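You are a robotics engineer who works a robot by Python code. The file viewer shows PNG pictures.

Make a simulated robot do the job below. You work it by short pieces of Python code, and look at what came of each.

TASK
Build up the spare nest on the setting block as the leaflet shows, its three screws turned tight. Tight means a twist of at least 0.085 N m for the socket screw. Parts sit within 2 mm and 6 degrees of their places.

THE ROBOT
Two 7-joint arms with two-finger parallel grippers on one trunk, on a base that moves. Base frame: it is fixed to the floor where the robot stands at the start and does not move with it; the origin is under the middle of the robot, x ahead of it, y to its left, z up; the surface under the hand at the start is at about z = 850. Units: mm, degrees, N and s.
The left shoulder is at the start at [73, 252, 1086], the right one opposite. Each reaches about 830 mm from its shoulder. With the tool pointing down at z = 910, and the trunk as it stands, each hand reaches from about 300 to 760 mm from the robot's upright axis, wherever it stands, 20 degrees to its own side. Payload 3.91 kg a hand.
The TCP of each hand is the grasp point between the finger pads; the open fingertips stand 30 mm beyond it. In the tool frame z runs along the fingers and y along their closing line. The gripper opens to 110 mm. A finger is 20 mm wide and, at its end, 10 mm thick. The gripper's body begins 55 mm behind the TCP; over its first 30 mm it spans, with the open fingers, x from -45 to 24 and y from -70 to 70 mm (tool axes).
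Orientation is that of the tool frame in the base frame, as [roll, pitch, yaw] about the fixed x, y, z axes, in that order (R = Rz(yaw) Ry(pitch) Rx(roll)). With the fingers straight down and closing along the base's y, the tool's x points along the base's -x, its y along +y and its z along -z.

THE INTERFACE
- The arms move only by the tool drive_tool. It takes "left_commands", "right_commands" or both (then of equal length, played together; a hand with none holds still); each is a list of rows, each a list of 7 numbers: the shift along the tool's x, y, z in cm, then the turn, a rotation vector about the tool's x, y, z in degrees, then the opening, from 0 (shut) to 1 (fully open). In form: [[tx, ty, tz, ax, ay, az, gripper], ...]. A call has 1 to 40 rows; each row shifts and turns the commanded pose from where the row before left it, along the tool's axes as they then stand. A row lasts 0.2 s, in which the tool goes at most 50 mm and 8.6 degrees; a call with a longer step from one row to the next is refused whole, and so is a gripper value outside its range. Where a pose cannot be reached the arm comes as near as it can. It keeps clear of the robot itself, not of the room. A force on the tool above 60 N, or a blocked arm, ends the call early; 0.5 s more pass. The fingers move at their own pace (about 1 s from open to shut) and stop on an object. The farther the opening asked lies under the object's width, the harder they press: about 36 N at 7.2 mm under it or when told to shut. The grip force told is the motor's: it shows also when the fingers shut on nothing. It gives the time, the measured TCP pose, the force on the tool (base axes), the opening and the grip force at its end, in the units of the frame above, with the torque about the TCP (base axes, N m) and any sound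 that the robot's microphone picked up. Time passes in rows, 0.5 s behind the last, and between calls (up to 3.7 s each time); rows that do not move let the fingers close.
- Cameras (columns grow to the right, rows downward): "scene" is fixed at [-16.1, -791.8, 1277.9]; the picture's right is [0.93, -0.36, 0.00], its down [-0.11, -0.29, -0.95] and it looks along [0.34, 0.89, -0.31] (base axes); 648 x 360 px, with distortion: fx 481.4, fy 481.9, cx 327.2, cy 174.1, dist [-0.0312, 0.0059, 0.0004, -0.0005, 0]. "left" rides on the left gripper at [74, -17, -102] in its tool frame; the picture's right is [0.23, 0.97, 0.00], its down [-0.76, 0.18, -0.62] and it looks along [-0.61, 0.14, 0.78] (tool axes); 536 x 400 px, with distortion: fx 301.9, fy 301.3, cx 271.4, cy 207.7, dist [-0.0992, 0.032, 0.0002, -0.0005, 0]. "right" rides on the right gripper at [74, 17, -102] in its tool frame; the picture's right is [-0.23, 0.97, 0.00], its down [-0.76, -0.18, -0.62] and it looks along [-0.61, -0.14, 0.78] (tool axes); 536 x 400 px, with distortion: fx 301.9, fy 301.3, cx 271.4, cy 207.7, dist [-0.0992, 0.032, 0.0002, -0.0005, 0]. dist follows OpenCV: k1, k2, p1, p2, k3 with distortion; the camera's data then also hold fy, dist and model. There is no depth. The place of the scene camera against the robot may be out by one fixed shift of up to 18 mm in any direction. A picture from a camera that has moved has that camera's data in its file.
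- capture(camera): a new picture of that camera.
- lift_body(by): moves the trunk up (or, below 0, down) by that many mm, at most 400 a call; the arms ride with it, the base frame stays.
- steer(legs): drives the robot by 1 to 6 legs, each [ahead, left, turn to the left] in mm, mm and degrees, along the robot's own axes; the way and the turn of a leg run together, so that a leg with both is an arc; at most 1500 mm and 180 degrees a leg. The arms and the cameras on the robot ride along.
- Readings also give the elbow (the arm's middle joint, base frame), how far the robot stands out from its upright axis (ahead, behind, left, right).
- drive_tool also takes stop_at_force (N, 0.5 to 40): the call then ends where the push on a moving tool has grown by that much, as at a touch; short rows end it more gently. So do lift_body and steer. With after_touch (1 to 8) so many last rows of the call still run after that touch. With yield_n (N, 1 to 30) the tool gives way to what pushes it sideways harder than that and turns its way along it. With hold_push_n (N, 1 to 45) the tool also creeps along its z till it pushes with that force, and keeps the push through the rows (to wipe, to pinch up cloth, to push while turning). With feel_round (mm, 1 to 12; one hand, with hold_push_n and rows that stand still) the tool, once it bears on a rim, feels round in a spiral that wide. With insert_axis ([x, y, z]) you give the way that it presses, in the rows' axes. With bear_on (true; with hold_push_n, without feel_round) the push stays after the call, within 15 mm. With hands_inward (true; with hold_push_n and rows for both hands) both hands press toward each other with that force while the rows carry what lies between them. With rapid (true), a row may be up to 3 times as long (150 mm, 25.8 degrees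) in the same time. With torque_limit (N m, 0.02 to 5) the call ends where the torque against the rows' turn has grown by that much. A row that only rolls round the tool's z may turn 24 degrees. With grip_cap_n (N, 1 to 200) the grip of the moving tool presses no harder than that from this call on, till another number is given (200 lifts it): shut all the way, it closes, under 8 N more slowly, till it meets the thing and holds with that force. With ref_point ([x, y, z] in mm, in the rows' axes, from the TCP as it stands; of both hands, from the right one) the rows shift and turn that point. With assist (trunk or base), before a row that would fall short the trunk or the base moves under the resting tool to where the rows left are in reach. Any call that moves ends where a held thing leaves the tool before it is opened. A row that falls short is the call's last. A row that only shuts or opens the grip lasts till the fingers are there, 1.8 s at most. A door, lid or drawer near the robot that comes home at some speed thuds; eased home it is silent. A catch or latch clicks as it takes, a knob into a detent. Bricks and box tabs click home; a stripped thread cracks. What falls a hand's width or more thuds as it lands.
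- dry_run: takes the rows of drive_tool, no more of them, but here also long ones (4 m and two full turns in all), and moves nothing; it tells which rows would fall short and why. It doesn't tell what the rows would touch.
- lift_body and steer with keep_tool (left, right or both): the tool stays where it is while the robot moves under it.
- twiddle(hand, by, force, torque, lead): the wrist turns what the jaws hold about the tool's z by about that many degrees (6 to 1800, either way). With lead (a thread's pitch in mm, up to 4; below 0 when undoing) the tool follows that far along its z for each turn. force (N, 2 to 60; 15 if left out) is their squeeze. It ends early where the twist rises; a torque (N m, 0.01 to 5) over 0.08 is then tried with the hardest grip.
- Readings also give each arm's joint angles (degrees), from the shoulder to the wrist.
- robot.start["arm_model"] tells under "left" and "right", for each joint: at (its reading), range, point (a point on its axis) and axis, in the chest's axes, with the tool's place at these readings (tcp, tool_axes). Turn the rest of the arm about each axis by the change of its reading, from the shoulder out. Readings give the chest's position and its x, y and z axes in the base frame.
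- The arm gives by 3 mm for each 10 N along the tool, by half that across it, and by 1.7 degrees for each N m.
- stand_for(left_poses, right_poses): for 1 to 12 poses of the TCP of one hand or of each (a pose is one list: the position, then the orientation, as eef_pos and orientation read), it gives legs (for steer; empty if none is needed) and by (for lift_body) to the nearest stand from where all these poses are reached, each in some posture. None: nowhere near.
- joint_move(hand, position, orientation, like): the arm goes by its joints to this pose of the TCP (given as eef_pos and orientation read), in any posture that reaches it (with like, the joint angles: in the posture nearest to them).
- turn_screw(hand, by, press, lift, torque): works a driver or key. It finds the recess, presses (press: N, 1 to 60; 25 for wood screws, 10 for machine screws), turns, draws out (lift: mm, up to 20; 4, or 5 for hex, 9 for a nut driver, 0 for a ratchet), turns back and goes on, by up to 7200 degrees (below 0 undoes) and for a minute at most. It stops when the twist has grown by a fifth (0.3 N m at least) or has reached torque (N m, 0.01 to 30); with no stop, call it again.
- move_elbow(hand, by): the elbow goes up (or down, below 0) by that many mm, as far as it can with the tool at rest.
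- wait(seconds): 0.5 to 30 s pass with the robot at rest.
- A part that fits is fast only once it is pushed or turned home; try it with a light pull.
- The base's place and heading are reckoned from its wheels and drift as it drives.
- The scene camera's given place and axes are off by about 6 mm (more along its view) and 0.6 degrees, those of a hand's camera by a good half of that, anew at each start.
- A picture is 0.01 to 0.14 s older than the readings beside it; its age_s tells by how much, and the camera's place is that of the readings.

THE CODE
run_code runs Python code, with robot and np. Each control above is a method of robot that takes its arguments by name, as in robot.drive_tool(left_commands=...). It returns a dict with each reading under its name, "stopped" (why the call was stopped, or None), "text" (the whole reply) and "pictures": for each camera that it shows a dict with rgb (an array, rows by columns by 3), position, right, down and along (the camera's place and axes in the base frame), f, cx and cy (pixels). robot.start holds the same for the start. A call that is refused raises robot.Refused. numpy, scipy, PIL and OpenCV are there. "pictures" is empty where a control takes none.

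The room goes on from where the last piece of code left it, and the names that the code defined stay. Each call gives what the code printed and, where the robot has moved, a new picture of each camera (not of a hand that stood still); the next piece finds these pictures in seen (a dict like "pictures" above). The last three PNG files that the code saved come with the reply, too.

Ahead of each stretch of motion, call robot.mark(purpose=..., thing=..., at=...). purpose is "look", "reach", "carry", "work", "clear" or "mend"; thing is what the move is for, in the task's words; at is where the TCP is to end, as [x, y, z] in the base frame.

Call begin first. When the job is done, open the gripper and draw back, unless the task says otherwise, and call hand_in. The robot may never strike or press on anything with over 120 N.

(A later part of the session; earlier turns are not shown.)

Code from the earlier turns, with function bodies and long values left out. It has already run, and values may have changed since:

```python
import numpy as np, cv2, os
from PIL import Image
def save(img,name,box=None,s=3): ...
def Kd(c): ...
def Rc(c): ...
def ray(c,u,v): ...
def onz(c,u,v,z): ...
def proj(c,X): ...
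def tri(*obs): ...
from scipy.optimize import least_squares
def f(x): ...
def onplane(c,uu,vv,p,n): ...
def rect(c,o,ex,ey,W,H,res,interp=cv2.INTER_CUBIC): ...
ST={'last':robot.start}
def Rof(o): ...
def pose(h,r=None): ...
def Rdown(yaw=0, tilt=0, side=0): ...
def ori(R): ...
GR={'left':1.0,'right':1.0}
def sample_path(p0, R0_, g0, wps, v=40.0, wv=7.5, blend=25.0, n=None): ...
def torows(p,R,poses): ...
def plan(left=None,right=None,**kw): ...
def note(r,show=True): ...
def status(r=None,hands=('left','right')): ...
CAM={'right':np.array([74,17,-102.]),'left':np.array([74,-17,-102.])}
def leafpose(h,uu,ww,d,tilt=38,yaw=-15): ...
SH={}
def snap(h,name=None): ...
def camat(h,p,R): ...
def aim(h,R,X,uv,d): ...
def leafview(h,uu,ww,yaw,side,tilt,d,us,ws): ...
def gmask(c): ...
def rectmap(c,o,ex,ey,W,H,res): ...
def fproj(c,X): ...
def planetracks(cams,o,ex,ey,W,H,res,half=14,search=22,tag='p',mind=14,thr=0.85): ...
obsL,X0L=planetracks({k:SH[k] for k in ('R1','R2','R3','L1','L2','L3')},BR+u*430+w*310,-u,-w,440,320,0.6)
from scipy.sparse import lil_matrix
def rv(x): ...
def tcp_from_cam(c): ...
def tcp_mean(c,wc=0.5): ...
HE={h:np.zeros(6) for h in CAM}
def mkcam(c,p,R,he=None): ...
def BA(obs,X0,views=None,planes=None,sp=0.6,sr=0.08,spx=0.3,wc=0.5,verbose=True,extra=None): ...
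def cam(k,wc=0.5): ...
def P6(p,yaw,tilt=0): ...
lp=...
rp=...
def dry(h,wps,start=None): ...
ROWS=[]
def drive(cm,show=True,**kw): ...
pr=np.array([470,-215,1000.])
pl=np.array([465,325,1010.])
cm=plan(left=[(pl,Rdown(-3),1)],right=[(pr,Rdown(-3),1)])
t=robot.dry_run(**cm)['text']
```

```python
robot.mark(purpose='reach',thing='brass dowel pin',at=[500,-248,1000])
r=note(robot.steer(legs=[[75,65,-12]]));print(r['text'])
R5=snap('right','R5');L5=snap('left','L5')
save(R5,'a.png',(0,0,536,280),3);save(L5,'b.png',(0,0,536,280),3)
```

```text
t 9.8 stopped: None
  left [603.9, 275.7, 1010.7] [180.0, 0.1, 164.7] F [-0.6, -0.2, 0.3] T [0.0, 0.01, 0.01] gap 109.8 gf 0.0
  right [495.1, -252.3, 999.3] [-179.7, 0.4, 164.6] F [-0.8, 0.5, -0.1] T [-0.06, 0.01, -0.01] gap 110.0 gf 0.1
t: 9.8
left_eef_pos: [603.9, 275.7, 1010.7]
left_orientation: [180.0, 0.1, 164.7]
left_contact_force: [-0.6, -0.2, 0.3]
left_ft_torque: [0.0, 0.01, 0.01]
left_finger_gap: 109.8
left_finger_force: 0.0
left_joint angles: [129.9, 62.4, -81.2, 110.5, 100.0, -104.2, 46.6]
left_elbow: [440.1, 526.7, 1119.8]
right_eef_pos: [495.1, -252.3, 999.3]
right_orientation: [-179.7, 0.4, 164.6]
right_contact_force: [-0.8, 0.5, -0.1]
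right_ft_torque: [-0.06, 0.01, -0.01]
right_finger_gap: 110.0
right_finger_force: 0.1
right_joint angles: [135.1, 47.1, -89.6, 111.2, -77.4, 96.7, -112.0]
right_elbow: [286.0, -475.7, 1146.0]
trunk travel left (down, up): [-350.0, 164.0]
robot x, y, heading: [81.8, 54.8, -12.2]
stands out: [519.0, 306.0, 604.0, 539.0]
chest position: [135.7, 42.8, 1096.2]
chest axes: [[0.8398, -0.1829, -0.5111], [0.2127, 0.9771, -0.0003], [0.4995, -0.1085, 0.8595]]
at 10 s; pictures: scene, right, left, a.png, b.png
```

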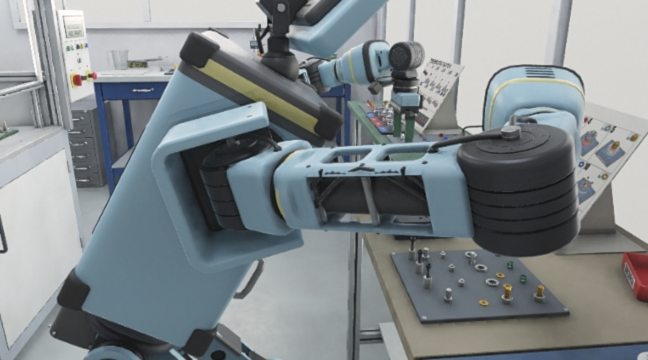

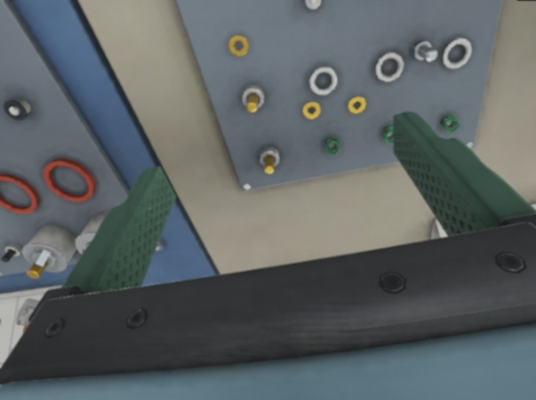

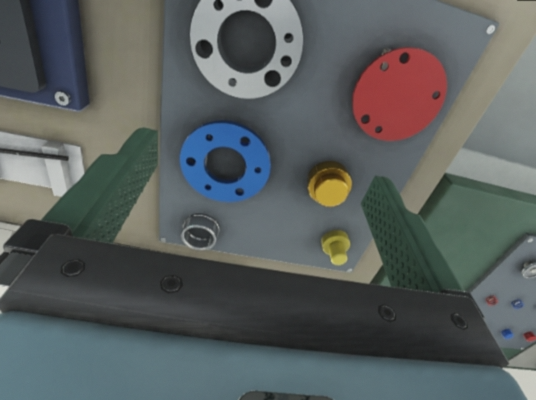

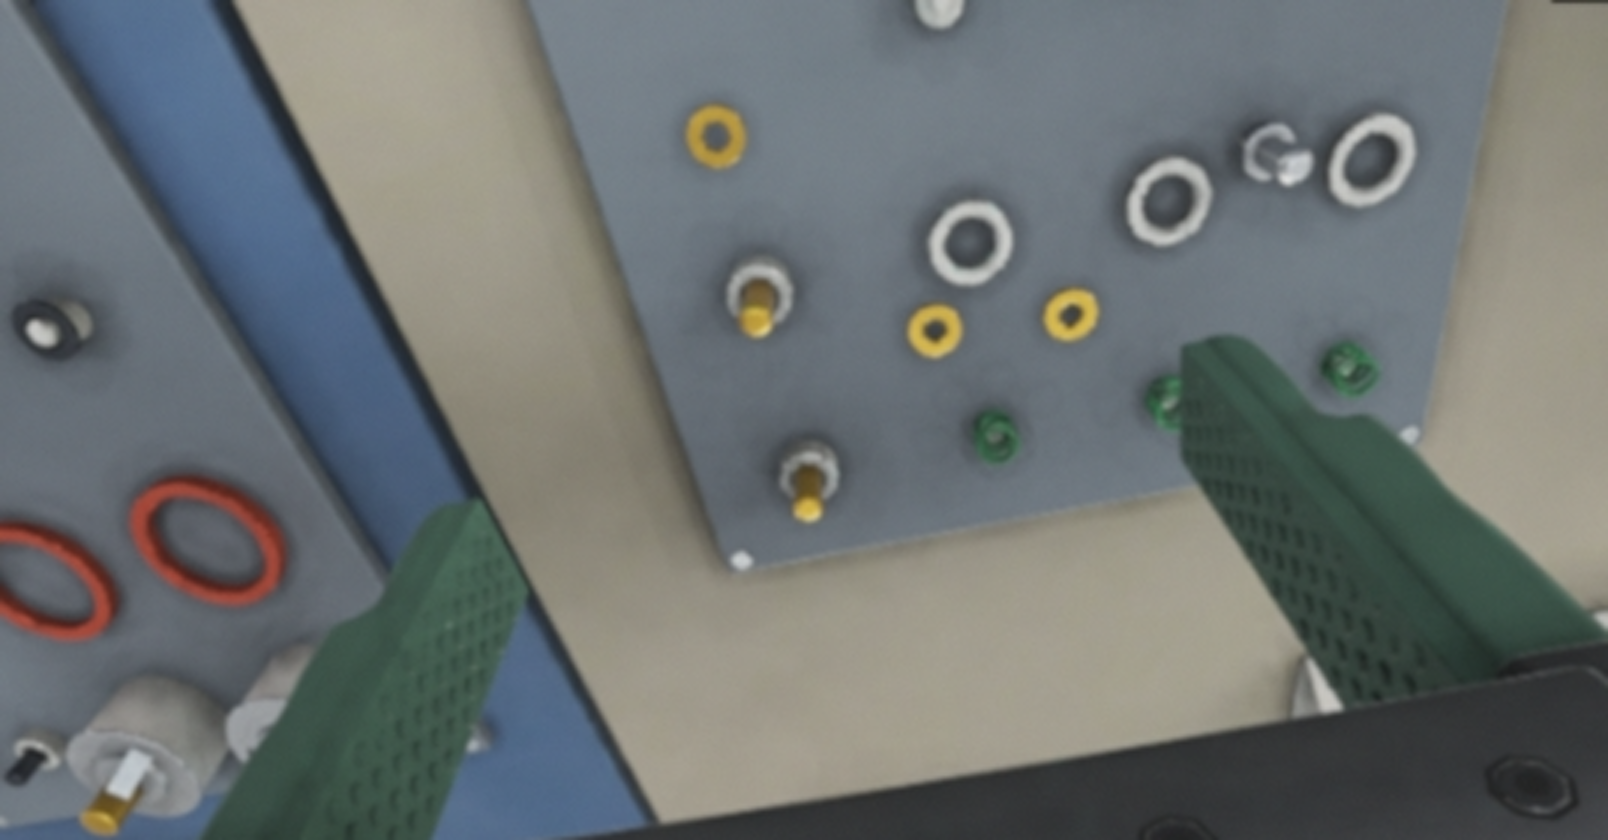

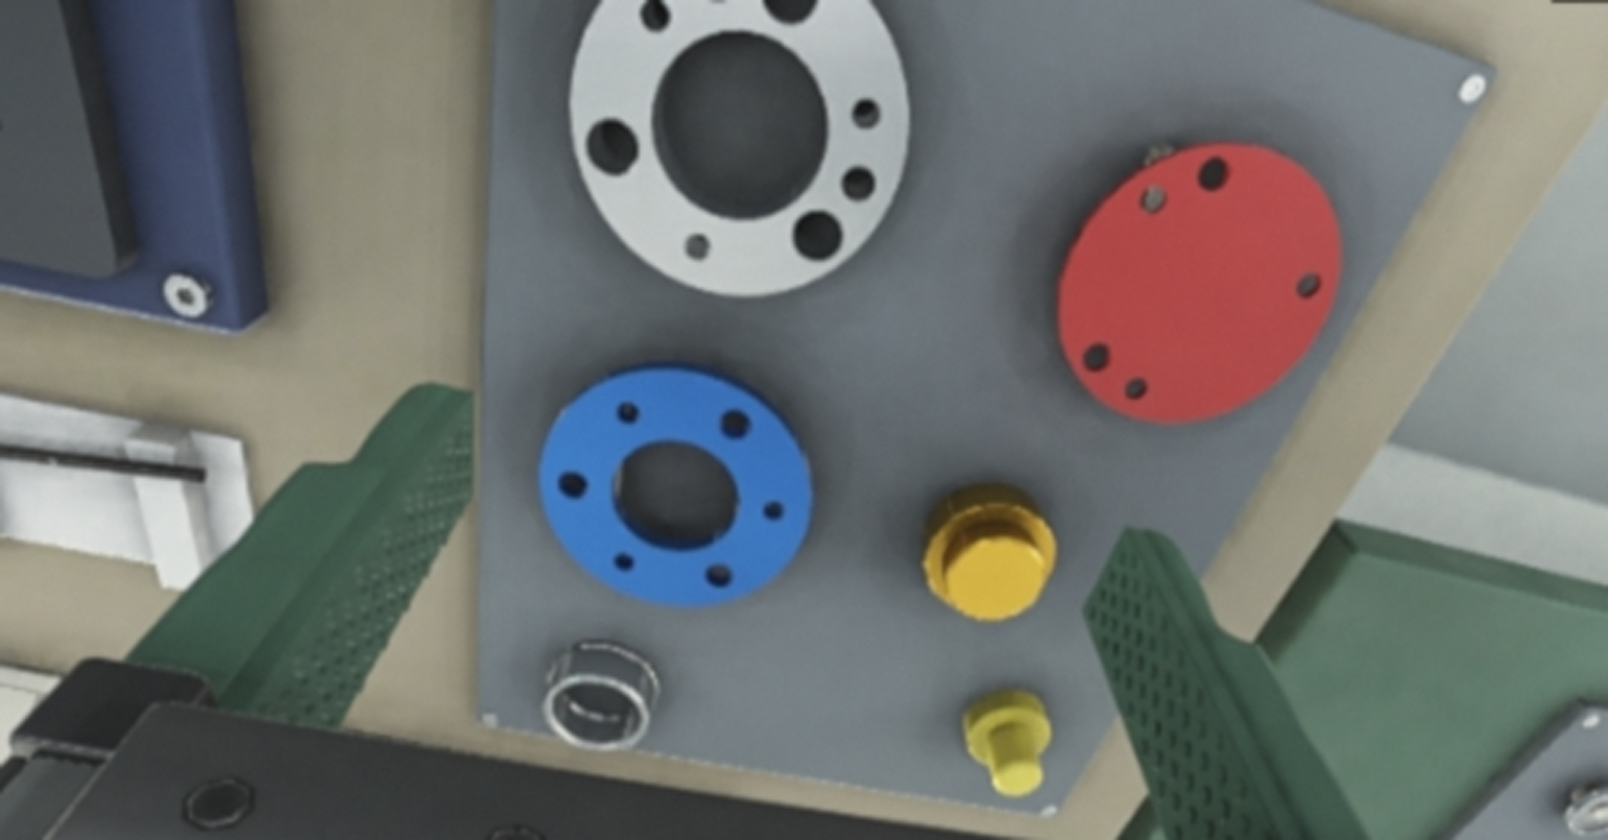

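```python
from scipy.ndimage import map_coordinates,gaussian_filter1d
def snap(h,name=None,k=4):
    cs=[robot.capture(camera=h)['pictures'][h] for i in range(k)]
    c=dict(cs[-1]);ims=[np.asarray(x['rgb'],np.float32) for x in cs]
    c['img']=np.mean(ims,0);c['rgb']=np.clip(c['img']+.5,0,255).astype(np.uint8)
    c['jit']=max(float(np.abs(np.array(x['position'])-c['position']).max()) for x in cs)
    if h!='scene': c['tcp']=pose(h);c['gap']=ST['last'][h+'_finger_gap'];c['hand']=h
    if name: SH[name]=c
    return c
R5=snap('right','R5',6);L5=snap('left','L5',6);print(R5['jit'])
def img(c): return c['img'] if 'img' in c else np.asarray(c['rgb'],np.float32)
def samp(c,X,ch):
    p=fproj(c,X);I=img(c)@np.array(ch,np.float32)
    v=map_coordinates(I,[p[...,1],p[...,0]],order=3,mode='nearest')
    ok=(p[...,0]>1)&(p[...,0]<534)&(p[...,1]>1)&(p[...,1]<398)
    return v,ok
GRAY=(.33,.34,.33)
def fitcirc(c,X,r,pol,ch=GRAY,win=None,arc=None,fixr=False,its=3,R=np.eye(3),ming=0.35):
    # pol +1: brighter inside. circle lies in the plane of R's x,y through X
    X=np.array(X,float);mmpx=np.linalg.norm(X-c['position'])/c['f']
    win=win or max(1.0,min(r*0.6,3*mmpx));N=int(np.clip(2*np.pi*r/mmpx*1.5,24,200))
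    th=np.linspace(0,2*np.pi,N,endpoint=False)
    if arc is not None:
        keep=np.zeros(N,bool)
        for a,b in arc: keep|=((np.degrees(th)-a)%360)<=((b-a)%360)
        th=th[keep]
    D=np.cos(th)[:,None]*R[:,0]+np.sin(th)[:,None]*R[:,1]
    for it in range(its):
        ds=mmpx/5;s=np.arange(-win-2*mmpx,win+2*mmpx,ds)
        v,ok=samp(c,X+D[:,None,:]*(r+s)[None,:,None],ch)
        g=-gaussian_filter1d(v,2.0,axis=1,order=1,mode='nearest')/ds*mmpx
        g=g*pol if pol else np.abs(g)
        gm=np.where(np.abs(s)<=win,g,-1e9);j=np.clip(gm.argmax(1),1,len(s)-2);i=np.arange(len(th))
        a,b,d=g[i,j-1],g[i,j],g[i,j+1];good=ok.all(1)&(b>=a)&(b>=d)&(b>1.0)
        if good.sum()<8: return None
        good&=b>ming*np.percentile(b[good],70)
        rr=r+s[j]+ds*np.clip(0.5*(a-d)/np.minimum(a-2*b+d,-1e-9),-1,1)
        q=np.stack([rr*np.cos(th),rr*np.sin(th)],1)[good]
        fn=(lambda x:np.hypot(*(q-x[:2]).T)-r) if fixr else (lambda x:np.hypot(*(q-x[:2]).T)-x[2])
        o=least_squares(fn,[0,0,r],loss='cauchy',f_scale=0.25*mmpx)
        X=X+R[:,0]*o.x[0]+R[:,1]*o.x[1]
        if not fixr: r=o.x[2]
        win=max(win*0.6,1.2*mmpx) if win>1.2*mmpx else win
    return dict(X=X,r=r,mad=float(np.median(np.abs(o.fun))/mmpx),inl=float((np.abs(o.fun)<0.5*mmpx).sum()/len(th)),uv=fproj(c,X),g=float(np.median(b[good])))
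def top(c,X,half,res=None,name=None,z=None,yaw=0,circles=(),grid=True):
    # view rectified on a level plane, robot's ahead is up, its left is left
    X=np.array(X,float);res=res or 2*half/900
    Q=rv([0,0,yaw]);ex=-Q[:,1];ey=-Q[:,0];o=X-half*ex-half*ey
    p=rectmap(c,o,ex,ey,2*half,2*half,res)
    im=cv2.remap(np.asarray(c['rgb'],np.uint8),p[...,0],p[...,1],cv2.INTER_CUBIC)
    for C,r in circles:
        th=np.linspace(0,2*np.pi,48);Pp=np.array(C)+r*np.stack([np.cos(th),np.sin(th),0*th],1)
        d=Pp-c['position'];Pp=c['position']+d*((X[2]-c['position'][2])/d[:,2])[:,None]
        for a in np.stack([(Pp-o)@ex,(Pp-o)@ey],1)/res: cv2.circle(im,(int(a[0]*8),int(a[1]*8)),8,(255,0,255),-1,cv2.LINE_AA,3)
    if name: Image.fromarray(im).save(name)
    return im
a=top(cam('L5'),(660,300,872),170);b=top(cam('L4'),(660,300,872),170)
Image.fromarray(np.hstack([a,b])).save('a.png')
a=top(cam('R5'),(500,-180,855),140);b=top(cam('R4'),(500,-180,855),140)
Image.fromarray(np.hstack([a,b])).save('b.png')
```

```text
0.0
at 10 s; pictures: a.png, b.png
```

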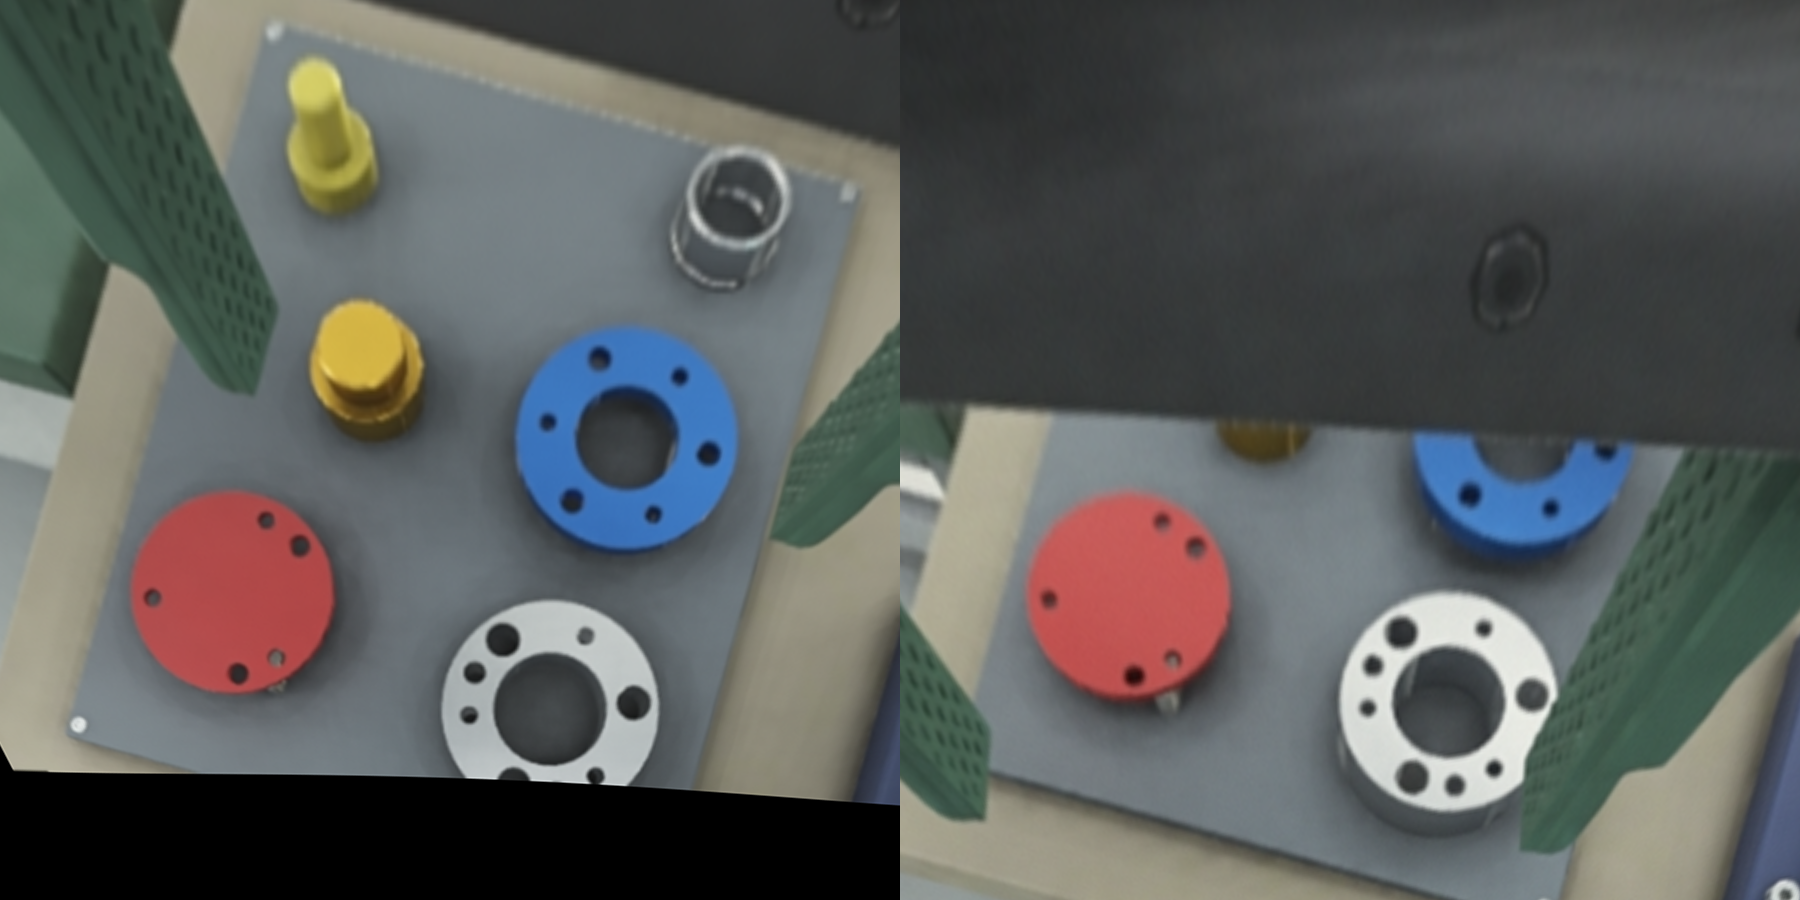

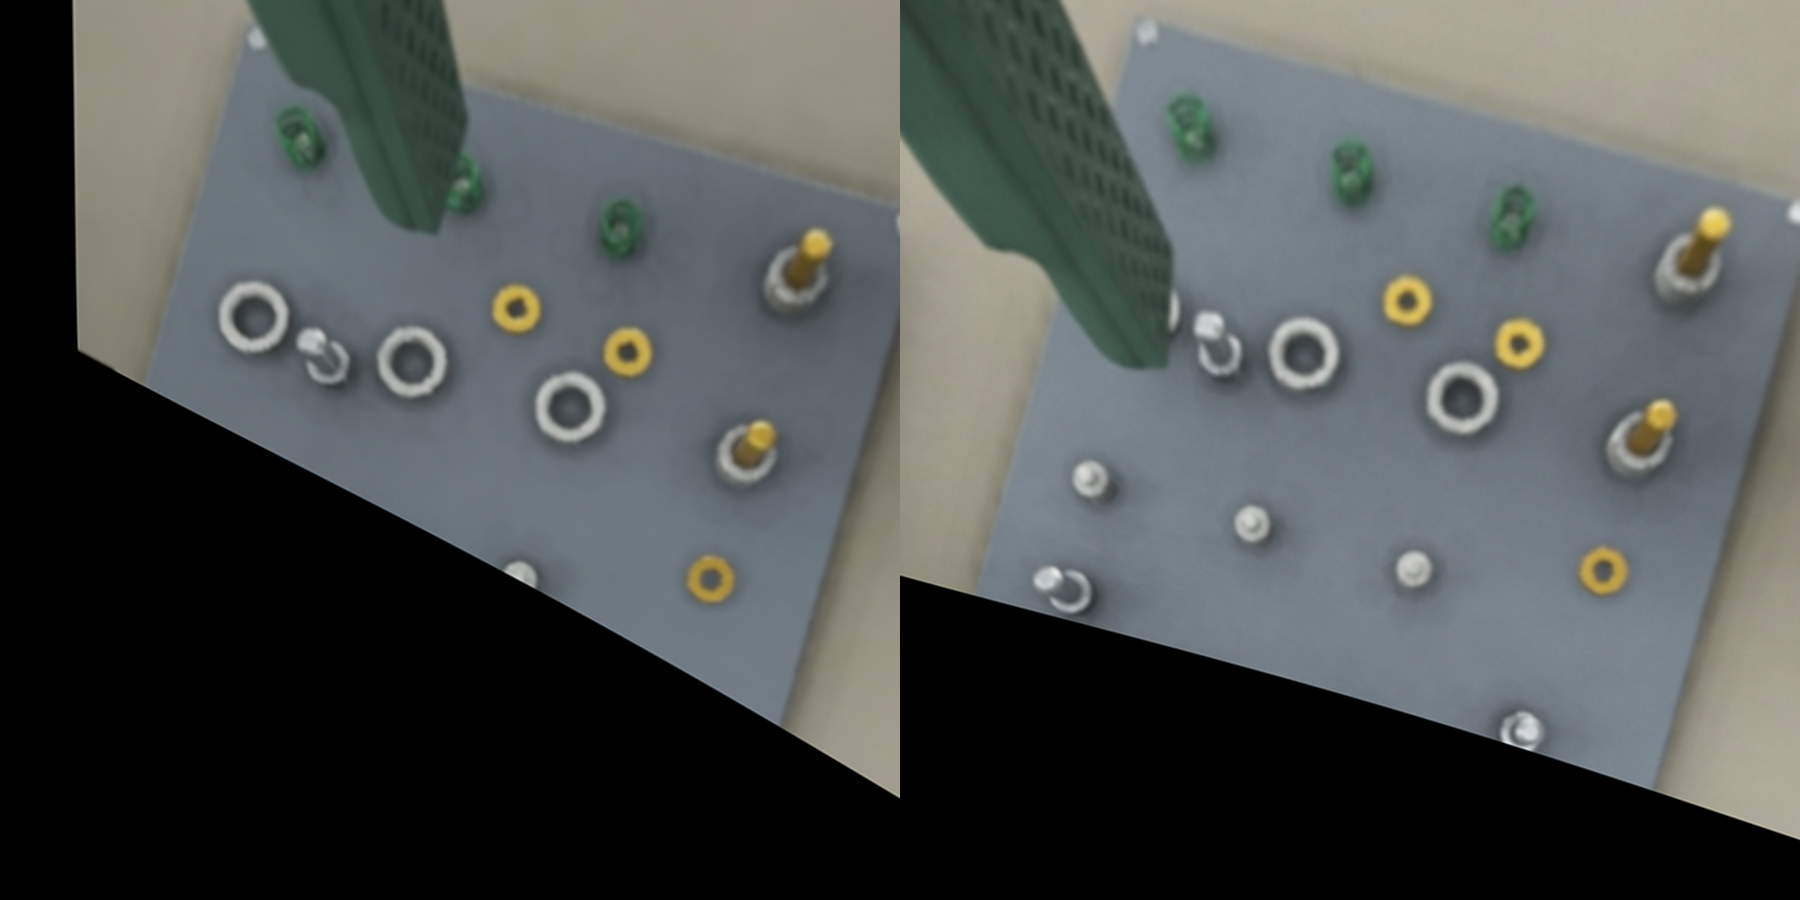

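```python
from scipy.ndimage import gaussian_filter
def findcirc(c,X,r,pol,ch=GRAY,s=4,**kw):
    X=np.array(X,float);mmpx=np.linalg.norm(X-c['position'])/c['f']
    if s>0:
        I=img(c)@np.array(ch,np.float32)
        g=np.arange(-s,s+1e-6,mmpx*0.5);ox,oy=np.meshgrid(g,g);O=np.stack([ox.ravel(),oy.ravel(),0*ox.ravel()],1)
        th=np.linspace(0,2*np.pi,24,endpoint=False)
        if kw.get('arc'):
            keep=np.zeros(24,bool)
            for a,b in kw['arc']: keep|=((np.degrees(th)-a)%360)<=((b-a)%360)
            th=th[keep]
        D=np.stack([np.cos(th),np.sin(th),0*th],1);vs=[]
        for rr in (max(r-mmpx,0.1),r+mmpx):
            p=fproj(c,X+O[:,None]+D*rr);vs.append(map_coordinates(I,[p[...,1],p[...,0]],order=1,mode='nearest'))
        d=(vs[0]-vs[1]);d=d*pol if pol else np.abs(d)
        sc=(np.sign(d)*np.sqrt(np.abs(d))).mean(1);X=X+O[sc.argmax()]
    return fitcirc(c,X,r,pol,ch,**kw)
YEL=(.5,.3,-.8);RED=(1,-.5,-.5);BLU=(-.6,.1,.7);GRN=(-.5,1,-.5)
def tw(C,half,px,py,z,c=None,z0=None):
    res=2*half/900;X=np.array([C[0]+half-py*res,C[1]+half-px*res,C[2]])
    if c is not None: d=X-c['position'];X=c['position']+d*(z-c['position'][2])/d[2]
    X[2]=z;return X
LM={}
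l5,r5,r4,r0,l4=cam('L5'),cam('R5'),cam('R4'),cam('R0'),cam('L4')
CL=(660,300,872);CR=(500,-180,855)
for nm,px,py,z,r,pol,ch in [('tL_fl',274,31,854,3.7,1,GRAY),('tL_fr',848,192,854,3.7,1,GRAY),('tL_nl',79,724,854,3.7,1,GRAY),
  ('red_o',233,592,871,38,1,RED),('red_s1',266,520,871,3.1,-1,RED),('red_d1',300,546,871,3.7,-1,RED),('red_s2',152,597,871,3.1,-1,RED),('red_d2',238,673,871,3.7,-1,RED),('red_s3',277,657,871,3.1,-1,RED),
  ('blue_o',627,436,877,41,1,BLU),('blue_p1',599,358,877,4.2,-1,BLU),('blue_p2',708,453,877,4.2,-1,BLU),('blue_p3',572,500,877,4.2,-1,BLU),('blue_s1',680,376,877,3.2,-1,BLU),('blue_s2',654,514,877,3.2,-1,BLU),('blue_s3',548,422,877,3.2,-1,BLU),
  ('ring_i',550,708,879,20.5,-1,GRAY),('ring_p1',503,639,879,6,-1,GRAY),('ring_p2',633,703,879,6,-1,GRAY),('ring_s1',585,636,879,3,-1,GRAY),('ring_d1',474,672,879,3.8,-1,GRAY),('ring_s2',469,714,879,3,-1,GRAY)]:
    LM[nm]=dict(X=tw(CL,170,px,py,z,l5),r=r,pol=pol,ch=ch)
for nm,px,py,z,r,pol,ch in [('ring_p3',512,777,879,6,-1,GRAY),('ring_d2',555,785,879,3.8,-1,GRAY),('ring_s3',594,768,879,3,-1,GRAY)]:
    LM[nm]=dict(X=tw(CL,170,px,py,z,l4),r=r,pol=pol,ch=ch)
for nm,px,py,z,r,pol,ch in [('w1',711,579,855,7.2,1,YEL),('w2',628,352,855,7.2,1,YEL),('w3',516,309,855,7.2,1,YEL),('h1',570,407,857,10.8,1,GRAY),('h2',412,361,857,10.8,1,GRAY),('h3',254,317,857,10.8,1,GRAY)]:
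    LM[nm]=dict(X=tw(CR,140,px,py,z,r5),r=r,pol=pol,ch=ch)
for nm,px,py,z,r in [('peg1',514,568,862,5),('peg2',352,523,862,5),('peg3',191,479,862,5),('tR_fl',247,32,854,3.7)]:
    LM[nm]=dict(X=tw(CR,140,px,py,z,r4),r=r,pol=1,ch=GRAY)
for nm,a,z,r,pol in [('tR_nl',(870,68),854,3.7,1),('tR_nr',(362,59),854,3.7,1),('tL_nr',(1527,138),854,3.7,1),('b_nr',(1065,166),870,6,1),('b_nl',(1350,185),870,6,1),('b_fr',(1023,397),870,6,1),('D1',(1233,242),876,3.7,-1),('S1',(1201,233),876,2.8,-1),('D2',(1116,297),876,3.7,-1),('S2',(1120,330),876,2.8,-1)]:
    LM[nm]=dict(X=onz(r0,a[0]/3,a[1]/3,z),r=r,pol=pol,ch=GRAY)
LM['b_fl']=dict(X=onz(l5,186/3,295/3,870),r=6,pol=1,ch=GRAY)
LM['S3']=dict(X=onz(cam('L0'),486/3,516/3,876),r=2.8,pol=-1,ch=GRAY)
LM['tR_fr']=dict(X=onz(r5,741/3,560/3,854),r=3.7,pol=1,ch=GRAY)
def visible(c,X,r,mask=True):
    th=np.linspace(0,2*np.pi,12);Q=X+(r+1)*np.stack([np.cos(th),np.sin(th),0*th],1)
    Xc=(Q-c['position'])@Rc(c)
    if (Xc[:,2]<20).any() or (np.hypot(Xc[:,0],Xc[:,1])>1.3*Xc[:,2]).any(): return False
    p=fproj(c,Q)
    ok=(p[:,0]>3)&(p[:,0]<532)&(p[:,1]>3)&(p[:,1]<396)
    m=c['mask'] if 'mask' in c else gmask(c);pp=np.clip(p.astype(int),0,[535,399]);ok&=m[pp[:,1],pp[:,0]]>0
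    return ok.all() if r<12 else ok.mean()>0.6
def observe(k,c=None,names=None,s=4,verbose=False):
    c=c or cam(k);out=[]
    for nm in (names or LM):
        l=LM[nm]
        if l.get('gone') or not visible(c,l['X'],l['r']): continue
        f=findcirc(c,l['X'],l['r'],l['pol'],l['ch'],s=s,arc=l.get('arc'))
        if f is None: continue
        mmpx=np.linalg.norm(l['X']-c['position'])/c['f']
        ok=f['inl']>0.55 and abs(f['r']-l['r'])<0.7*mmpx+0.03*l['r'] and np.linalg.norm(f['X']-l['X'])<1.3*s+1 and f['g']>3
        if verbose: print(k,nm,f['X']-l['X'],'r %.2f mad %.2f inl %.2f g %.0f'%(f['r'],f['mad'],f['inl'],f['g']),ok)
        if ok: out.append((k,nm,*f['uv'],0.2,f['r']))
    return out
OBS={}
for k in ('R0','L0','R4','L4','R5','L5'): OBS[k]=observe(k,verbose=True)
```

```text
R0 blue_p3 [ 0.02 -0.57  0.  ] r 3.77 mad 0.03 inl 1.00 g 22 True
R0 blue_s2 [ 0.27 -0.27  0.  ] r 2.77 mad 0.04 inl 1.00 g 18 True
R0 blue_s3 [-0.02 -0.1   0.  ] r 2.89 mad 0.07 inl 1.00 g 16 True
R0 ring_p2 [ 0.14 -1.63  0.  ] r 5.55 mad 0.03 inl 1.00 g 58 True
R0 ring_s1 [ 0.1  -1.74  0.  ] r 2.42 mad 0.03 inl 1.00 g 60 True
R0 w1 [1.18 0.26 0.  ] r 7.34 mad 0.09 inl 1.00 g 23 True
R0 w2 [0.75 0.68 0.  ] r 7.39 mad 0.11 inl 1.00 g 22 True
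R0 w3 [0.51 0.34 0.  ] r 7.54 mad 0.11 inl 1.00 g 23 True
R0 h1 [1.15 0.19 0.  ] r 11.03 mad 0.09 inl 0.92 g 37 True
R0 h2 [0.39 0.12 0.  ] r 11.02 mad 0.10 inl 1.00 g 40 True
R0 h3 [ 0.39 -0.06  0.  ] r 10.85 mad 0.06 inl 1.00 g 38 True
R0 peg1 [-1.73 -2.24  0.  ] r 5.24 mad 0.06 inl 0.87 g 31 True
R0 peg2 [-1.63 -2.21  0.  ] r 5.32 mad 0.08 inl 0.88 g 35 True
R0 peg3 [-1.66 -2.62  0.  ] r 5.12 mad 0.04 inl 1.00 g 31 True
R0 tR_fl [-2.87 -2.94  0.  ] r 2.76 mad 0.07 inl 0.96 g 25 True
R0 tR_nl [-0.61 -0.29  0.  ] r 2.99 mad 0.05 inl 1.00 g 37 True
R0 tR_nr [-0.52 -0.04  0.  ] r 3.17 mad 0.05 inl 1.00 g 34 True
R0 tL_nr [0.06 0.07 0.  ] r 3.30 mad 0.06 inl 1.00 g 36 True
R0 b_nr [-0.79 -0.35  0.  ] r 5.95 mad 0.03 inl 1.00 g 55 True
R0 b_nl [-0.55 -0.56  0.  ] r 5.90 mad 0.06 inl 1.00 g 52 True
R0 b_fr [-0.55  0.03  0.  ] r 5.99 mad 0.06 inl 1.00 g 50 True
R0 D1 [-0.19 -0.49  0.  ] r 3.37 mad 0.05 inl 1.00 g 31 True
R0 S1 [-0.39 -0.37  0.  ] r 2.31 mad 0.05 inl 1.00 g 31 True
R0 D2 [-0.59 -0.39  0.  ] r 3.52 mad 0.04 inl 1.00 g 29 True
R0 S2 [-0.69 -0.64  0.  ] r 2.33 mad 0.04 inl 1.00 g 29 True
L0 red_o [-0.76  2.66  0.  ] r 38.95 mad 0.15 inl 0.76 g 27 True
L0 red_s1 [-0.83  2.47  0.  ] r 3.07 mad 0.15 inl 0.96 g 14 True
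L0 red_d1 [-0.59  2.74  0.  ] r 3.15 mad 0.22 inl 0.88 g 15 True
L0 red_d2 [-0.14  2.53  0.  ] r 3.12 mad 0.09 inl 1.00 g 16 True
L0 red_s3 [-0.32  2.75  0.  ] r 3.21 mad 0.05 inl 1.00 g 21 True
L0 blue_o [-1.28  2.33  0.  ] r 41.24 mad 0.16 inl 0.94 g 18 True
L0 blue_p2 [-0.65  1.99  0.  ] r 3.83 mad 0.10 inl 1.00 g 20 True
L0 blue_p3 [-0.67  2.16  0.  ] r 3.86 mad 0.07 inl 1.00 g 19 True
L0 blue_s2 [-0.26  2.27  0.  ] r 2.82 mad 0.02 inl 1.00 g 16 True
L0 blue_s3 [-0.1   2.46  0.  ] r 2.95 mad 0.10 inl 1.00 g 14 True
L0 ring_i [-1.44  1.7   0.  ] r 20.40 mad 0.06 inl 1.00 g 56 True
L0 ring_p1 [-1.33  2.02  0.  ] r 5.65 mad 0.10 inl 1.00 g 62 True
L0 ring_p2 [-0.85  1.6   0.  ] r 5.85 mad 0.05 inl 1.00 g 54 True
L0 ring_s1 [-0.85  1.65  0.  ] r 2.58 mad 0.09 inl 1.00 g 58 True
L0 ring_d1 [-1.45  1.57  0.  ] r 3.39 mad 0.05 inl 1.00 g 61 True
L0 ring_s2 [-1.46  1.85  0.  ] r 2.54 mad 0.05 inl 1.00 g 58 True
L0 ring_p3 [0.17 0.19 0.  ] r 5.76 mad 0.05 inl 1.00 g 58 True
L0 ring_d2 [0.06 0.17 0.  ] r 3.56 mad 0.04 inl 1.00 g 61 True
L0 ring_s3 [-0.05  0.07  0.  ] r 2.53 mad 0.07 inl 1.00 g 64 True
L0 h3 [ 0.59 -0.89  0.  ] r 10.89 mad 0.10 inl 0.93 g 49 True
L0 peg3 [-1.55 -2.91  0.  ] r 5.34 mad 0.12 inl 0.86 g 43 True
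L0 tR_fl [-2.38 -3.38  0.  ] r 3.13 mad 0.06 inl 1.00 g 29 True
L0 tR_nl [-0.66 -0.34  0.  ] r 3.23 mad 0.05 inl 1.00 g 38 True
L0 tL_nr [0.29 0.   0.  ] r 3.10 mad 0.06 inl 1.00 g 31 True
L0 b_nr [-1.13 -0.2   0.  ] r 5.78 mad 0.10 inl 0.97 g 66 True
L0 b_nl [-0.6  -0.45  0.  ] r 5.90 mad 0.09 inl 1.00 g 62 True
L0 b_fl [1.74 3.48 0.  ] r 5.84 mad 0.11 inl 0.86 g 53 True
R4 w1 [2.5  2.49 0.  ] r 7.03 mad 0.06 inl 1.00 g 30 True
R4 w2 [2.51 2.83 0.  ] r 7.27 mad 0.07 inl 1.00 g 29 True
R4 w3 [2.44 2.77 0.  ] r 7.22 mad 0.08 inl 1.00 g 30 True
R4 h1 [2.78 2.61 0.  ] r 10.77 mad 0.08 inl 0.97 g 40 True
R4 h2 [2.3  2.97 0.  ] r 10.70 mad 0.11 inl 1.00 g 42 True
R4 peg1 [-0.18  0.13  0.  ] r 5.16 mad 0.05 inl 1.00 g 37 True
R4 peg2 [-0.1   0.03  0.  ] r 5.19 mad 0.08 inl 1.00 g 37 True
R4 peg3 [0.16 0.3  0.  ] r 5.16 mad 0.06 inl 1.00 g 35 True
R4 tR_fl [0.13 0.08 0.  ] r 3.13 mad 0.10 inl 0.90 g 20 True
R4 tR_fr [2.91 2.57 0.  ] r 3.09 mad 0.10 inl 1.00 g 37 True
L4 red_o [-0.68  1.69  0.  ] r 38.61 mad 0.21 inl 0.95 g 27 True
L4 red_s1 [-0.67  1.34  0.  ] r 2.63 mad 0.10 inl 1.00 g 19 True
L4 red_d1 [-0.55  1.62  0.  ] r 3.15 mad 0.08 inl 1.00 g 23 True
L4 red_s2 [-0.84  0.93  0.  ] r 2.63 mad 0.07 inl 1.00 g 20 True
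L4 red_d2 [-0.46  1.33  0.  ] r 3.24 mad 0.04 inl 1.00 g 21 True
L4 red_s3 [-0.49  1.62  0.  ] r 2.76 mad 0.07 inl 1.00 g 23 True
L4 blue_p3 [-0.91  1.59  0.  ] r 3.99 mad 0.10 inl 1.00 g 21 True
L4 blue_s2 [-0.65  2.04  0.  ] r 2.75 mad 0.06 inl 1.00 g 20 True
L4 ring_i [-1.65  1.62  0.  ] r 20.56 mad 0.09 inl 1.00 g 66 True
L4 ring_p1 [-1.54  1.8   0.  ] r 5.87 mad 0.06 inl 1.00 g 67 True
L4 ring_s1 [-1.2   1.54  0.  ] r 2.82 mad 0.05 inl 1.00 g 68 True
L4 ring_d1 [-1.56  1.39  0.  ] r 3.57 mad 0.06 inl 1.00 g 64 True
L4 ring_s2 [-1.72  1.51  0.  ] r 2.85 mad 0.03 inl 1.00 g 64 True
L4 ring_p3 [-0.01  0.06  0.  ] r 6.10 mad 0.12 inl 1.00 g 63 True
L4 ring_d2 [-0.03  0.18  0.  ] r 3.70 mad 0.09 inl 1.00 g 63 True
L4 tL_nr [-0.1 -2.7  0. ] r 3.12 mad 0.09 inl 1.00 g 37 True
L4 b_nl [-1.2  -3.16  0.  ] r 5.80 mad 0.06 inl 1.00 g 70 True
L4 b_fl [1.79 0.44 0.  ] r 5.76 mad 0.11 inl 0.86 g 57 True
R5 w1 [-0.04  0.2   0.  ] r 6.99 mad 0.05 inl 1.00 g 29 True
R5 w2 [-0.12  0.19  0.  ] r 7.17 mad 0.06 inl 1.00 g 29 True
R5 w3 [ 0.03 -0.04  0.  ] r 7.14 mad 0.08 inl 1.00 g 30 True
R5 h1 [0.2 0.1 0. ] r 10.58 mad 0.07 inl 0.98 g 42 True
R5 h2 [-0.1   0.13  0.  ] r 10.56 mad 0.12 inl 1.00 g 46 True
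R5 h3 [0.21 0.34 0.  ] r 10.64 mad 0.08 inl 1.00 g 48 True
R5 tR_fr [-0.43 -0.04  0.  ] r 3.23 mad 0.09 inl 1.00 g 33 True
L5 tL_fr [-0.48  0.13  0.  ] r 3.07 mad 0.12 inl 0.81 g 21 True
L5 tL_nl [-0.11  0.36  0.  ] r 3.06 mad 0.04 inl 1.00 g 56 True
L5 red_o [0.01 0.4  0.  ] r 38.30 mad 0.12 inl 0.99 g 32 True
L5 red_s1 [-0.26 -0.12  0.  ] r 2.76 mad 0.03 inl 1.00 g 28 True
L5 red_d1 [-0.06  0.02  0.  ] r 3.53 mad 0.09 inl 1.00 g 29 True
L5 red_s2 [-0.33 -0.49  0.  ] r 2.80 mad 0.10 inl 1.00 g 30 True
L5 red_d2 [-0.18 -0.13  0.  ] r 3.59 mad 0.14 inl 1.00 g 33 True
L5 red_s3 [-0.22  0.32  0.  ] r 3.03 mad 0.06 inl 1.00 g 31 True
L5 blue_o [-0.61  0.26  0.  ] r 40.95 mad 0.09 inl 1.00 g 24 True
L5 blue_p1 [-0.28 -0.09  0.  ] r 4.15 mad 0.10 inl 1.00 g 23 True
L5 blue_p2 [-0.18 -0.15  0.  ] r 4.21 mad 0.04 inl 1.00 g 28 True
L5 blue_p3 [-0.26  0.03  0.  ] r 4.22 mad 0.08 inl 1.00 g 24 True
L5 blue_s1 [-0.21  0.25  0.  ] r 2.89 mad 0.06 inl 1.00 g 22 True
L5 blue_s2 [-0.12  0.4   0.  ] r 2.95 mad 0.07 inl 1.00 g 27 True
L5 blue_s3 [-0.05  0.19  0.  ] r 2.92 mad 0.04 inl 1.00 g 23 True
L5 ring_i [-0.26  0.13  0.  ] r 20.72 mad 0.04 inl 1.00 g 67 True
L5 ring_p1 [-0.17  0.15  0.  ] r 6.17 mad 0.04 inl 1.00 g 69 True
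L5 ring_p2 [ 0.16 -0.12  0.  ] r 6.21 mad 0.06 inl 1.00 g 73 True
L5 ring_s1 [ 0.08 -0.05  0.  ] r 3.14 mad 0.06 inl 0.94 g 53 True
L5 ring_d1 [-0.07 -0.09  0.  ] r 3.96 mad 0.03 inl 1.00 g 69 True
L5 ring_s2 [-0.18  0.12  0.  ] r 3.18 mad 0.04 inl 1.00 g 61 True
L5 b_fl [-0.12 -0.64  0.  ] r 5.76 mad 0.07 inl 1.00 g 66 True
at 10 s; pictures: none, as the robot has not moved
```

```python
import scipy.sparse as sps,scipy.sparse.linalg as spl
from scipy.optimize._numdiff import approx_derivative,group_columns
PRE={'R0','L0','R1','L1','R2','L2','R3','L3','R4','L4'};OFF=np.zeros(3)
FIT={}
def basepose(k,off=None):
    off=OFF if off is None else off
    p,R=tcp_mean(SH[k])
    if k in PRE:
        Q=rv([0,0,off[2]]);c0=np.array([80,55,0.]);p=c0+Q@(p-c0)+[off[0],off[1],0];R=Q@R
    return p,R
def cam(k):
    if not isinstance(k,str): return mkcam(k,*tcp_mean(k))
    p,R=basepose(k);d=FIT.get(k,np.zeros(6));return mkcam(SH[k],p+d[:3],R@rv(d[3:]))
XL=dict(X0L)
EXTRA=[]
def BA(verbose=True,sp=0.47,sr=0.06,leaf=True,show=None):
    global OFF
    obs=[o for k in OBS for o in OBS[k]]
    if leaf: obs=obs+[(*o,0.15) for o in obsL if int(o[1][1:])%2==0]
    views=sorted({o[0] for o in obs});vi={k:i for i,k in enumerate(views)}
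    ids=sorted({o[1] for o in obs});pi={k:i for i,k in enumerate(ids)}
    nv=len(views);G=15;o0=G+6*nv
    x0=np.concatenate([HE['right'],HE['left'],OFF]+[FIT.get(k,np.zeros(6)) for k in views]+[LM[k]['X'] if k in LM else XL[k] for k in ids])
    by={k:[o for o in obs if o[0]==k] for k in views}
    idx={k:np.array([pi[o[1]] for o in by[k]]) for k in views};uv={k:np.array([o[2:4] for o in by[k]]) for k in views}
    sg={k:np.array([o[4] for o in by[k]])[:,None] for k in views}
    grp_z=[[pi[a] for a in g if a in pi] for g in SAMEZ];grp_z=[g for g in grp_z if len(g)>1]
    pw=np.concatenate([[3,3,3,.4,.4,.4]*2,[3,3,.3],([sp]*3+[sr]*3)*nv])
    tm={k:tcp_mean(SH[k]) for k in views}
    def cams(x):
        out={};Q=rv([0,0,x[14]]);c0=np.array([80,55,0.])
        for k,i in vi.items():
            d=x[G+6*i:G+6+6*i];p,R=tm[k]
            if k in PRE: p=c0+Q@(p-c0)+[x[12],x[13],0];R=Q@R
            out[k]=mkcam(SH[k],p+d[:3],R@rv(d[3:]),x[:6] if SH[k]['hand']=='right' else x[6:12])
        return out
    def f(x):
        X=x[o0:].reshape(-1,3);cs=cams(x);res=[]
        for k in views:
            e=(fproj(cs[k],X[idx[k]])-uv[k])/sg[k];nn=np.linalg.norm(e,axis=1,keepdims=True)+1e-9
            res.append((e*np.sqrt(np.log1p((nn/2)**2))*2/nn).ravel())
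        res.append(x[:o0]/pw);res.append((x[o0:]-x0[o0:])/30)
        for g in grp_z: res.append((X[g,2]-X[g,2].mean())/0.05)
        return np.concatenate(res)
    m=len(f(x0));Sp=lil_matrix((m,len(x0)),dtype=int);r0=0
    for k in views:
        i=vi[k];hs=0 if SH[k]['hand']=='right' else 6
        for j in idx[k]:
            Sp[r0:r0+2,hs:hs+6]=1;Sp[r0:r0+2,12:15]=1;Sp[r0:r0+2,G+6*i:G+6+6*i]=1;Sp[r0:r0+2,o0+3*j:o0+3*j+3]=1;r0+=2
    for j in range(len(x0)): Sp[r0+j,j]=1
    r0+=len(x0)
    for g in grp_z:
        for j in g: Sp[r0:r0+len(g),o0+3*j+2]=1
        r0+=len(g)
    Sp=Sp.tocsr();grp=group_columns(Sp);x=x0.copy();lam=1e-7;r=f(x)
    for it in range(40):
        J=approx_derivative(f,x,method='2-point',abs_step=1e-5,sparsity=(Sp,grp));Hh=(J.T@J).tocsc()
        while lam<1e4:
            dx=-spl.spsolve(Hh+lam*sps.diags(Hh.diagonal()),J.T@r);r2=f(x+dx)
            if r2@r2<r@r: break
            lam*=8
        else: break
        imp=r@r-r2@r2;x=x+dx;r=r2;lam/=8
        if imp<0.02: break
    cs=cams(x);X=x[o0:].reshape(-1,3)
    sd=np.sqrt(np.diag(spl.splu(Hh).solve(np.eye(len(x))[:,:G])[:G]))
    HE['right']=x[:6].copy();HE['left']=x[6:12].copy();OFF=x[12:15].copy()
    for k,i in vi.items(): FIT[k]=x[G+6*i:G+6+6*i].copy()
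    for k,i in pi.items():
        if k in LM: LM[k]['X']=X[i].copy()
        else: XL[k]=X[i].copy()
    if verbose:
        print('cost',round(r@r,1),'dof',m-len(x0)-(len(x0)-o0),'it',it);print('R',x[:6],'sd',sd[:6]);print('L',x[6:12],'sd',sd[6:12]);print('off',OFF)
        for k in (views if show is None else show):
            e=np.linalg.norm(fproj(cs[k],X[idx[k]])-uv[k],axis=1)
            print(k,len(e),'med px %.2f max %.2f'%(np.median(e),e.max()),by[k][e.argmax()][1],FIT[k])
SAMEZ=[['tR_fl','tR_fr','tR_nl','tR_nr','tL_fl','tL_fr','tL_nl','tL_nr'],['b_nr','b_nl','b_fr','b_fl'],['D1','D2','S1','S2','S3'],['w1','w2','w3'],['h1','h2','h3'],['peg1','peg2','peg3'],
 [k for k in LM if k.startswith('red_')],[k for k in LM if k.startswith('blue_')],[k for k in LM if k.startswith('ring_')]]
BA()
def img(c):
    if 'lin' not in c:
        I=c['img'] if 'img' in c else np.asarray(c['rgb'],np.float32)
        c['lin']=(255*(np.clip(I,0,255)/255)**GAM).astype(np.float32)
    return c['lin']
for GAM in (1.0,2.2):
    for k in SH: SH[k].pop('lin',None)
    for k in OBS: OBS[k]=observe(k,s=1.5)
    BA(show=[])
    for nm in ('ring_p1','ring_d1','ring_s1','ring_i','blue_p3','red_d1','w2','b_nl','h2'): print(GAM,nm,[(o[0],round(o[5],2)) for k in OBS for o in OBS[k] if o[1]==nm])
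for k,l in LM.items(): print(k,l['X'],[o[0] for v in OBS for o in OBS[v] if o[1]==k])
```

```text
cost 367.9 dof 303 it 39
R [-4.88 -0.67  6.   -0.22 -0.49  0.19] sd [1.23 1.41 1.36 0.1  0.11 0.1 ]
L [ 4.82  2.96 -0.6   0.12  0.21 -0.05] sd [1.27 1.44 1.38 0.1  0.1  0.1 ]
off [-0.44 -1.27 -0.15]
L0 27 med px 0.07 max 0.19 blue_s3 [ 0.29 -0.65  0.14  0.04 -0.01  0.01]
L1 35 med px 0.02 max 0.16 p172 [ 0.08  1.05 -0.58 -0.04  0.    0.  ]
L2 53 med px 0.02 max 0.12 p208 [-0.65 -0.72  0.28  0.03 -0.    0.04]
L3 31 med px 0.02 max 0.09 p140 [ 0.12  0.05 -0.24 -0.01  0.01 -0.01]
L4 18 med px 0.06 max 0.14 ring_s2 [ 0.07  0.6  -0.02 -0.01  0.   -0.02]
L5 22 med px 0.06 max 0.12 red_o [ 0.13 -0.18 -0.06 -0.01 -0.   -0.03]
R0 25 med px 0.08 max 0.22 peg2 [ 0.16  0.35 -0.   -0.02 -0.02 -0.  ]
R1 51 med px 0.02 max 37.00 p66 [ 0.33  0.08  0.63  0.01 -0.01  0.03]
R2 75 med px 0.03 max 78.70 p100 [ 0.52 -0.07 -0.59  0.    0.01  0.  ]
R3 31 med px 0.04 max 81.05 p100 [-0.33 -0.27  0.45 -0.01 -0.02  0.  ]
R4 10 med px 0.07 max 0.14 tR_fr [-0.6  -0.4  -0.26  0.02  0.03  0.02]
R5 7 med px 0.07 max 0.13 tR_fr [-0.04  0.28  0.16 -0.   -0.   -0.04]
cost 127.7 dof 303 it 25
R [-4.64 -1.08  5.29 -0.2  -0.5   0.18] sd [1.23 1.41 1.36 0.1  0.11 0.1 ]
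L [ 4.98  2.22 -1.25  0.13  0.2  -0.07] sd [1.27 1.43 1.38 0.1  0.1  0.1 ]
off [-0.51 -0.86 -0.19]
1.0 ring_p1 [('L0', np.float64(5.7)), ('L4', np.float64(5.93)), ('L5', np.float64(6.23))]
1.0 ring_d1 [('L0', np.float64(3.41)), ('L4', np.float64(3.6)), ('L5', np.float64(4.0))]
1.0 ring_s1 [('R0', np.float64(2.44)), ('L0', np.float64(2.59)), ('L4', np.float64(2.85)), ('L5', np.float64(3.17))]
1.0 ring_i [('L0', np.float64(20.55)), ('L4', np.float64(20.77)), ('L5', np.float64(20.92))]
1.0 blue_p3 [('R0', np.float64(3.79)), ('L0', np.float64(3.88)), ('L4', np.float64(4.01)), ('L5', np.float64(4.24))]
1.0 red_d1 [('L0', np.float64(3.16)), ('L4', np.float64(3.15)), ('L5', np.float64(3.53))]
1.0 w2 [('R0', np.float64(7.33)), ('R4', np.float64(7.16)), ('R5', np.float64(7.07))]
1.0 b_nl [('R0', np.float64(5.87)), ('L0', np.float64(5.86)), ('L4', np.float64(5.74))]
1.0 h2 [('R0', np.float64(10.91)), ('R4', np.float64(10.5)), ('R5', np.float64(10.39))]
cost 115.9 dof 301 it 2
R [-4.56 -1.34  4.82 -0.17 -0.49  0.2 ] sd [1.23 1.41 1.36 0.1  0.11 0.1 ]
L [ 4.88  1.8  -1.74  0.14  0.24 -0.05] sd [1.27 1.43 1.38 0.1  0.1  0.1 ]
off [-0.59 -0.89 -0.18]
2.2 ring_p1 [('L0', np.float64(6.29)), ('L4', np.float64(6.37)), ('L5', np.float64(6.54))]
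2.2 ring_d1 [('L0', np.float64(4.16)), ('L4', np.float64(4.13)), ('L5', np.float64(4.28))]
2.2 ring_s1 [('R0', np.float64(3.05)), ('L0', np.float64(3.25)), ('L4', np.float64(3.35)), ('L5', np.float64(3.38))]
2.2 ring_i [('L0', np.float64(21.1)), ('L4', np.float64(21.09)), ('L5', np.float64(21.14))]
2.2 blue_p3 [('R0', np.float64(4.4)), ('L0', np.float64(4.56)), ('L4', np.float64(4.66)), ('L5', np.float64(4.74))]
2.2 red_d1 [('L0', np.float64(3.89)), ('L4', np.float64(4.11)), ('L5', np.float64(4.25))]
2.2 w2 [('R0', np.float64(6.97)), ('R4', np.float64(6.83)), ('R5', np.float64(6.85))]
2.2 b_nl [('R0', np.float64(5.54)), ('L0', np.float64(5.55)), ('L4', np.float64(5.5))]
2.2 h2 [('R0', np.float64(10.6)), ('R4', np.float64(10.24)), ('R5', np.float64(10.16))]
tL_fl [840.19 372.74 854.  ] []
tL_fr [770.93 142.09 857.84] ['L5']
tL_nl [557.   449.64 857.84] ['L5']
red_o [605.65 382.57 871.87] ['L0', 'L4', 'L5']
red_s1 [632.72 369.66 871.87] ['L0', 'L4', 'L5']
red_d1 [623.06 356.94 871.87] ['L0', 'L4', 'L5']
red_s2 [603.33 412.47 871.87] ['L4', 'L5']
red_d2 [574.71 380.03 871.87] ['L4', 'L5']
red_s3 [580.98 365.63 871.88] ['L0', 'L4', 'L5']
blue_o [662.17 234.08 876.17] ['L0', 'L5']
blue_p1 [691.32 244.32 876.17] ['L5']
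blue_p2 [656.18 203.62 876.17] ['L0', 'L5']
blue_p3 [638.51 254.28 876.18] ['R0', 'L0', 'L4', 'L5']
blue_s1 [684.88 214.49 876.17] ['L0', 'L5']
blue_s2 [633.61 224.06 876.17] ['R0', 'L0', 'L4', 'L5']
blue_s3 [667.68 263.5  876.18] ['R0', 'L0', 'L5']
ring_i [560.94 262.33 877.21] ['L0', 'L4', 'L5']
ring_p1 [586.51 279.88 877.21] ['L0', 'L4', 'L5']
ring_p2 [563.32 231.42 877.21] ['R0', 'L0', 'L5']
ring_s1 [588.05 249.3  877.21] ['R0', 'L0', 'L4', 'L5']
ring_d1 [574.29 290.28 877.21] ['L0', 'L4', 'L5']
ring_s2 [558.61 292.29 877.21] ['L0', 'L4', 'L5']
ring_p3 [532.98 275.7  877.21] ['L0', 'L4']
ring_d2 [530.   259.87 877.21] ['L0', 'L4']
ring_s3 [536.24 245.31 877.21] ['L0']
w1 [ 459.24 -259.93  859.23] ['R0', 'R4', 'R5']
w2 [ 528.66 -234.12  859.23] ['R0', 'R4', 'R5']
w3 [ 541.77 -199.94  859.23] ['R0', 'R4', 'R5']
h1 [ 511.14 -216.53  861.55] ['R0', 'R4', 'R5']
h2 [ 524.61 -168.47  861.55] ['R0', 'R4', 'R5']
h3 [ 538.09 -120.31  861.55] ['R0', 'L0', 'R5']
peg1 [ 458.16 -201.78  865.58] ['R0', 'R4']
peg2 [ 471.64 -153.6   865.58] ['R0', 'R4']
peg3 [ 484.9  -105.58  865.58] ['R0', 'L0', 'R4']
tR_fl [ 625.15 -119.91  857.84] ['R0', 'L0', 'R4']
tR_nl [405.65 -58.43 857.84] ['R0', 'L0']
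tR_nr [ 349.88 -259.05  857.84] ['R0']
tL_nr [493.28 219.96 857.84] ['R0', 'L0', 'L4']
b_nr [457.7   13.1  873.16] ['R0', 'L0']
b_nl [491.3  134.41 873.16] ['R0', 'L0', 'L4']
b_fr [559.68 -15.16 873.16] ['R0']
D1 [505.05  83.06 875.78] ['R0']
S1 [497.88  69.01 875.78] ['R0']
D2 [518.56  30.63 875.78] ['R0']
S2 [534.47  31.53 875.78] ['R0']
b_fl [593.3  105.88 873.16] ['L0', 'L4', 'L5']
S3 [550.16  83.12 876.  ] []
tR_fr [ 569.33 -320.34  857.84] ['R5']
at 10 s; pictures: none, as the robot has not moved
```

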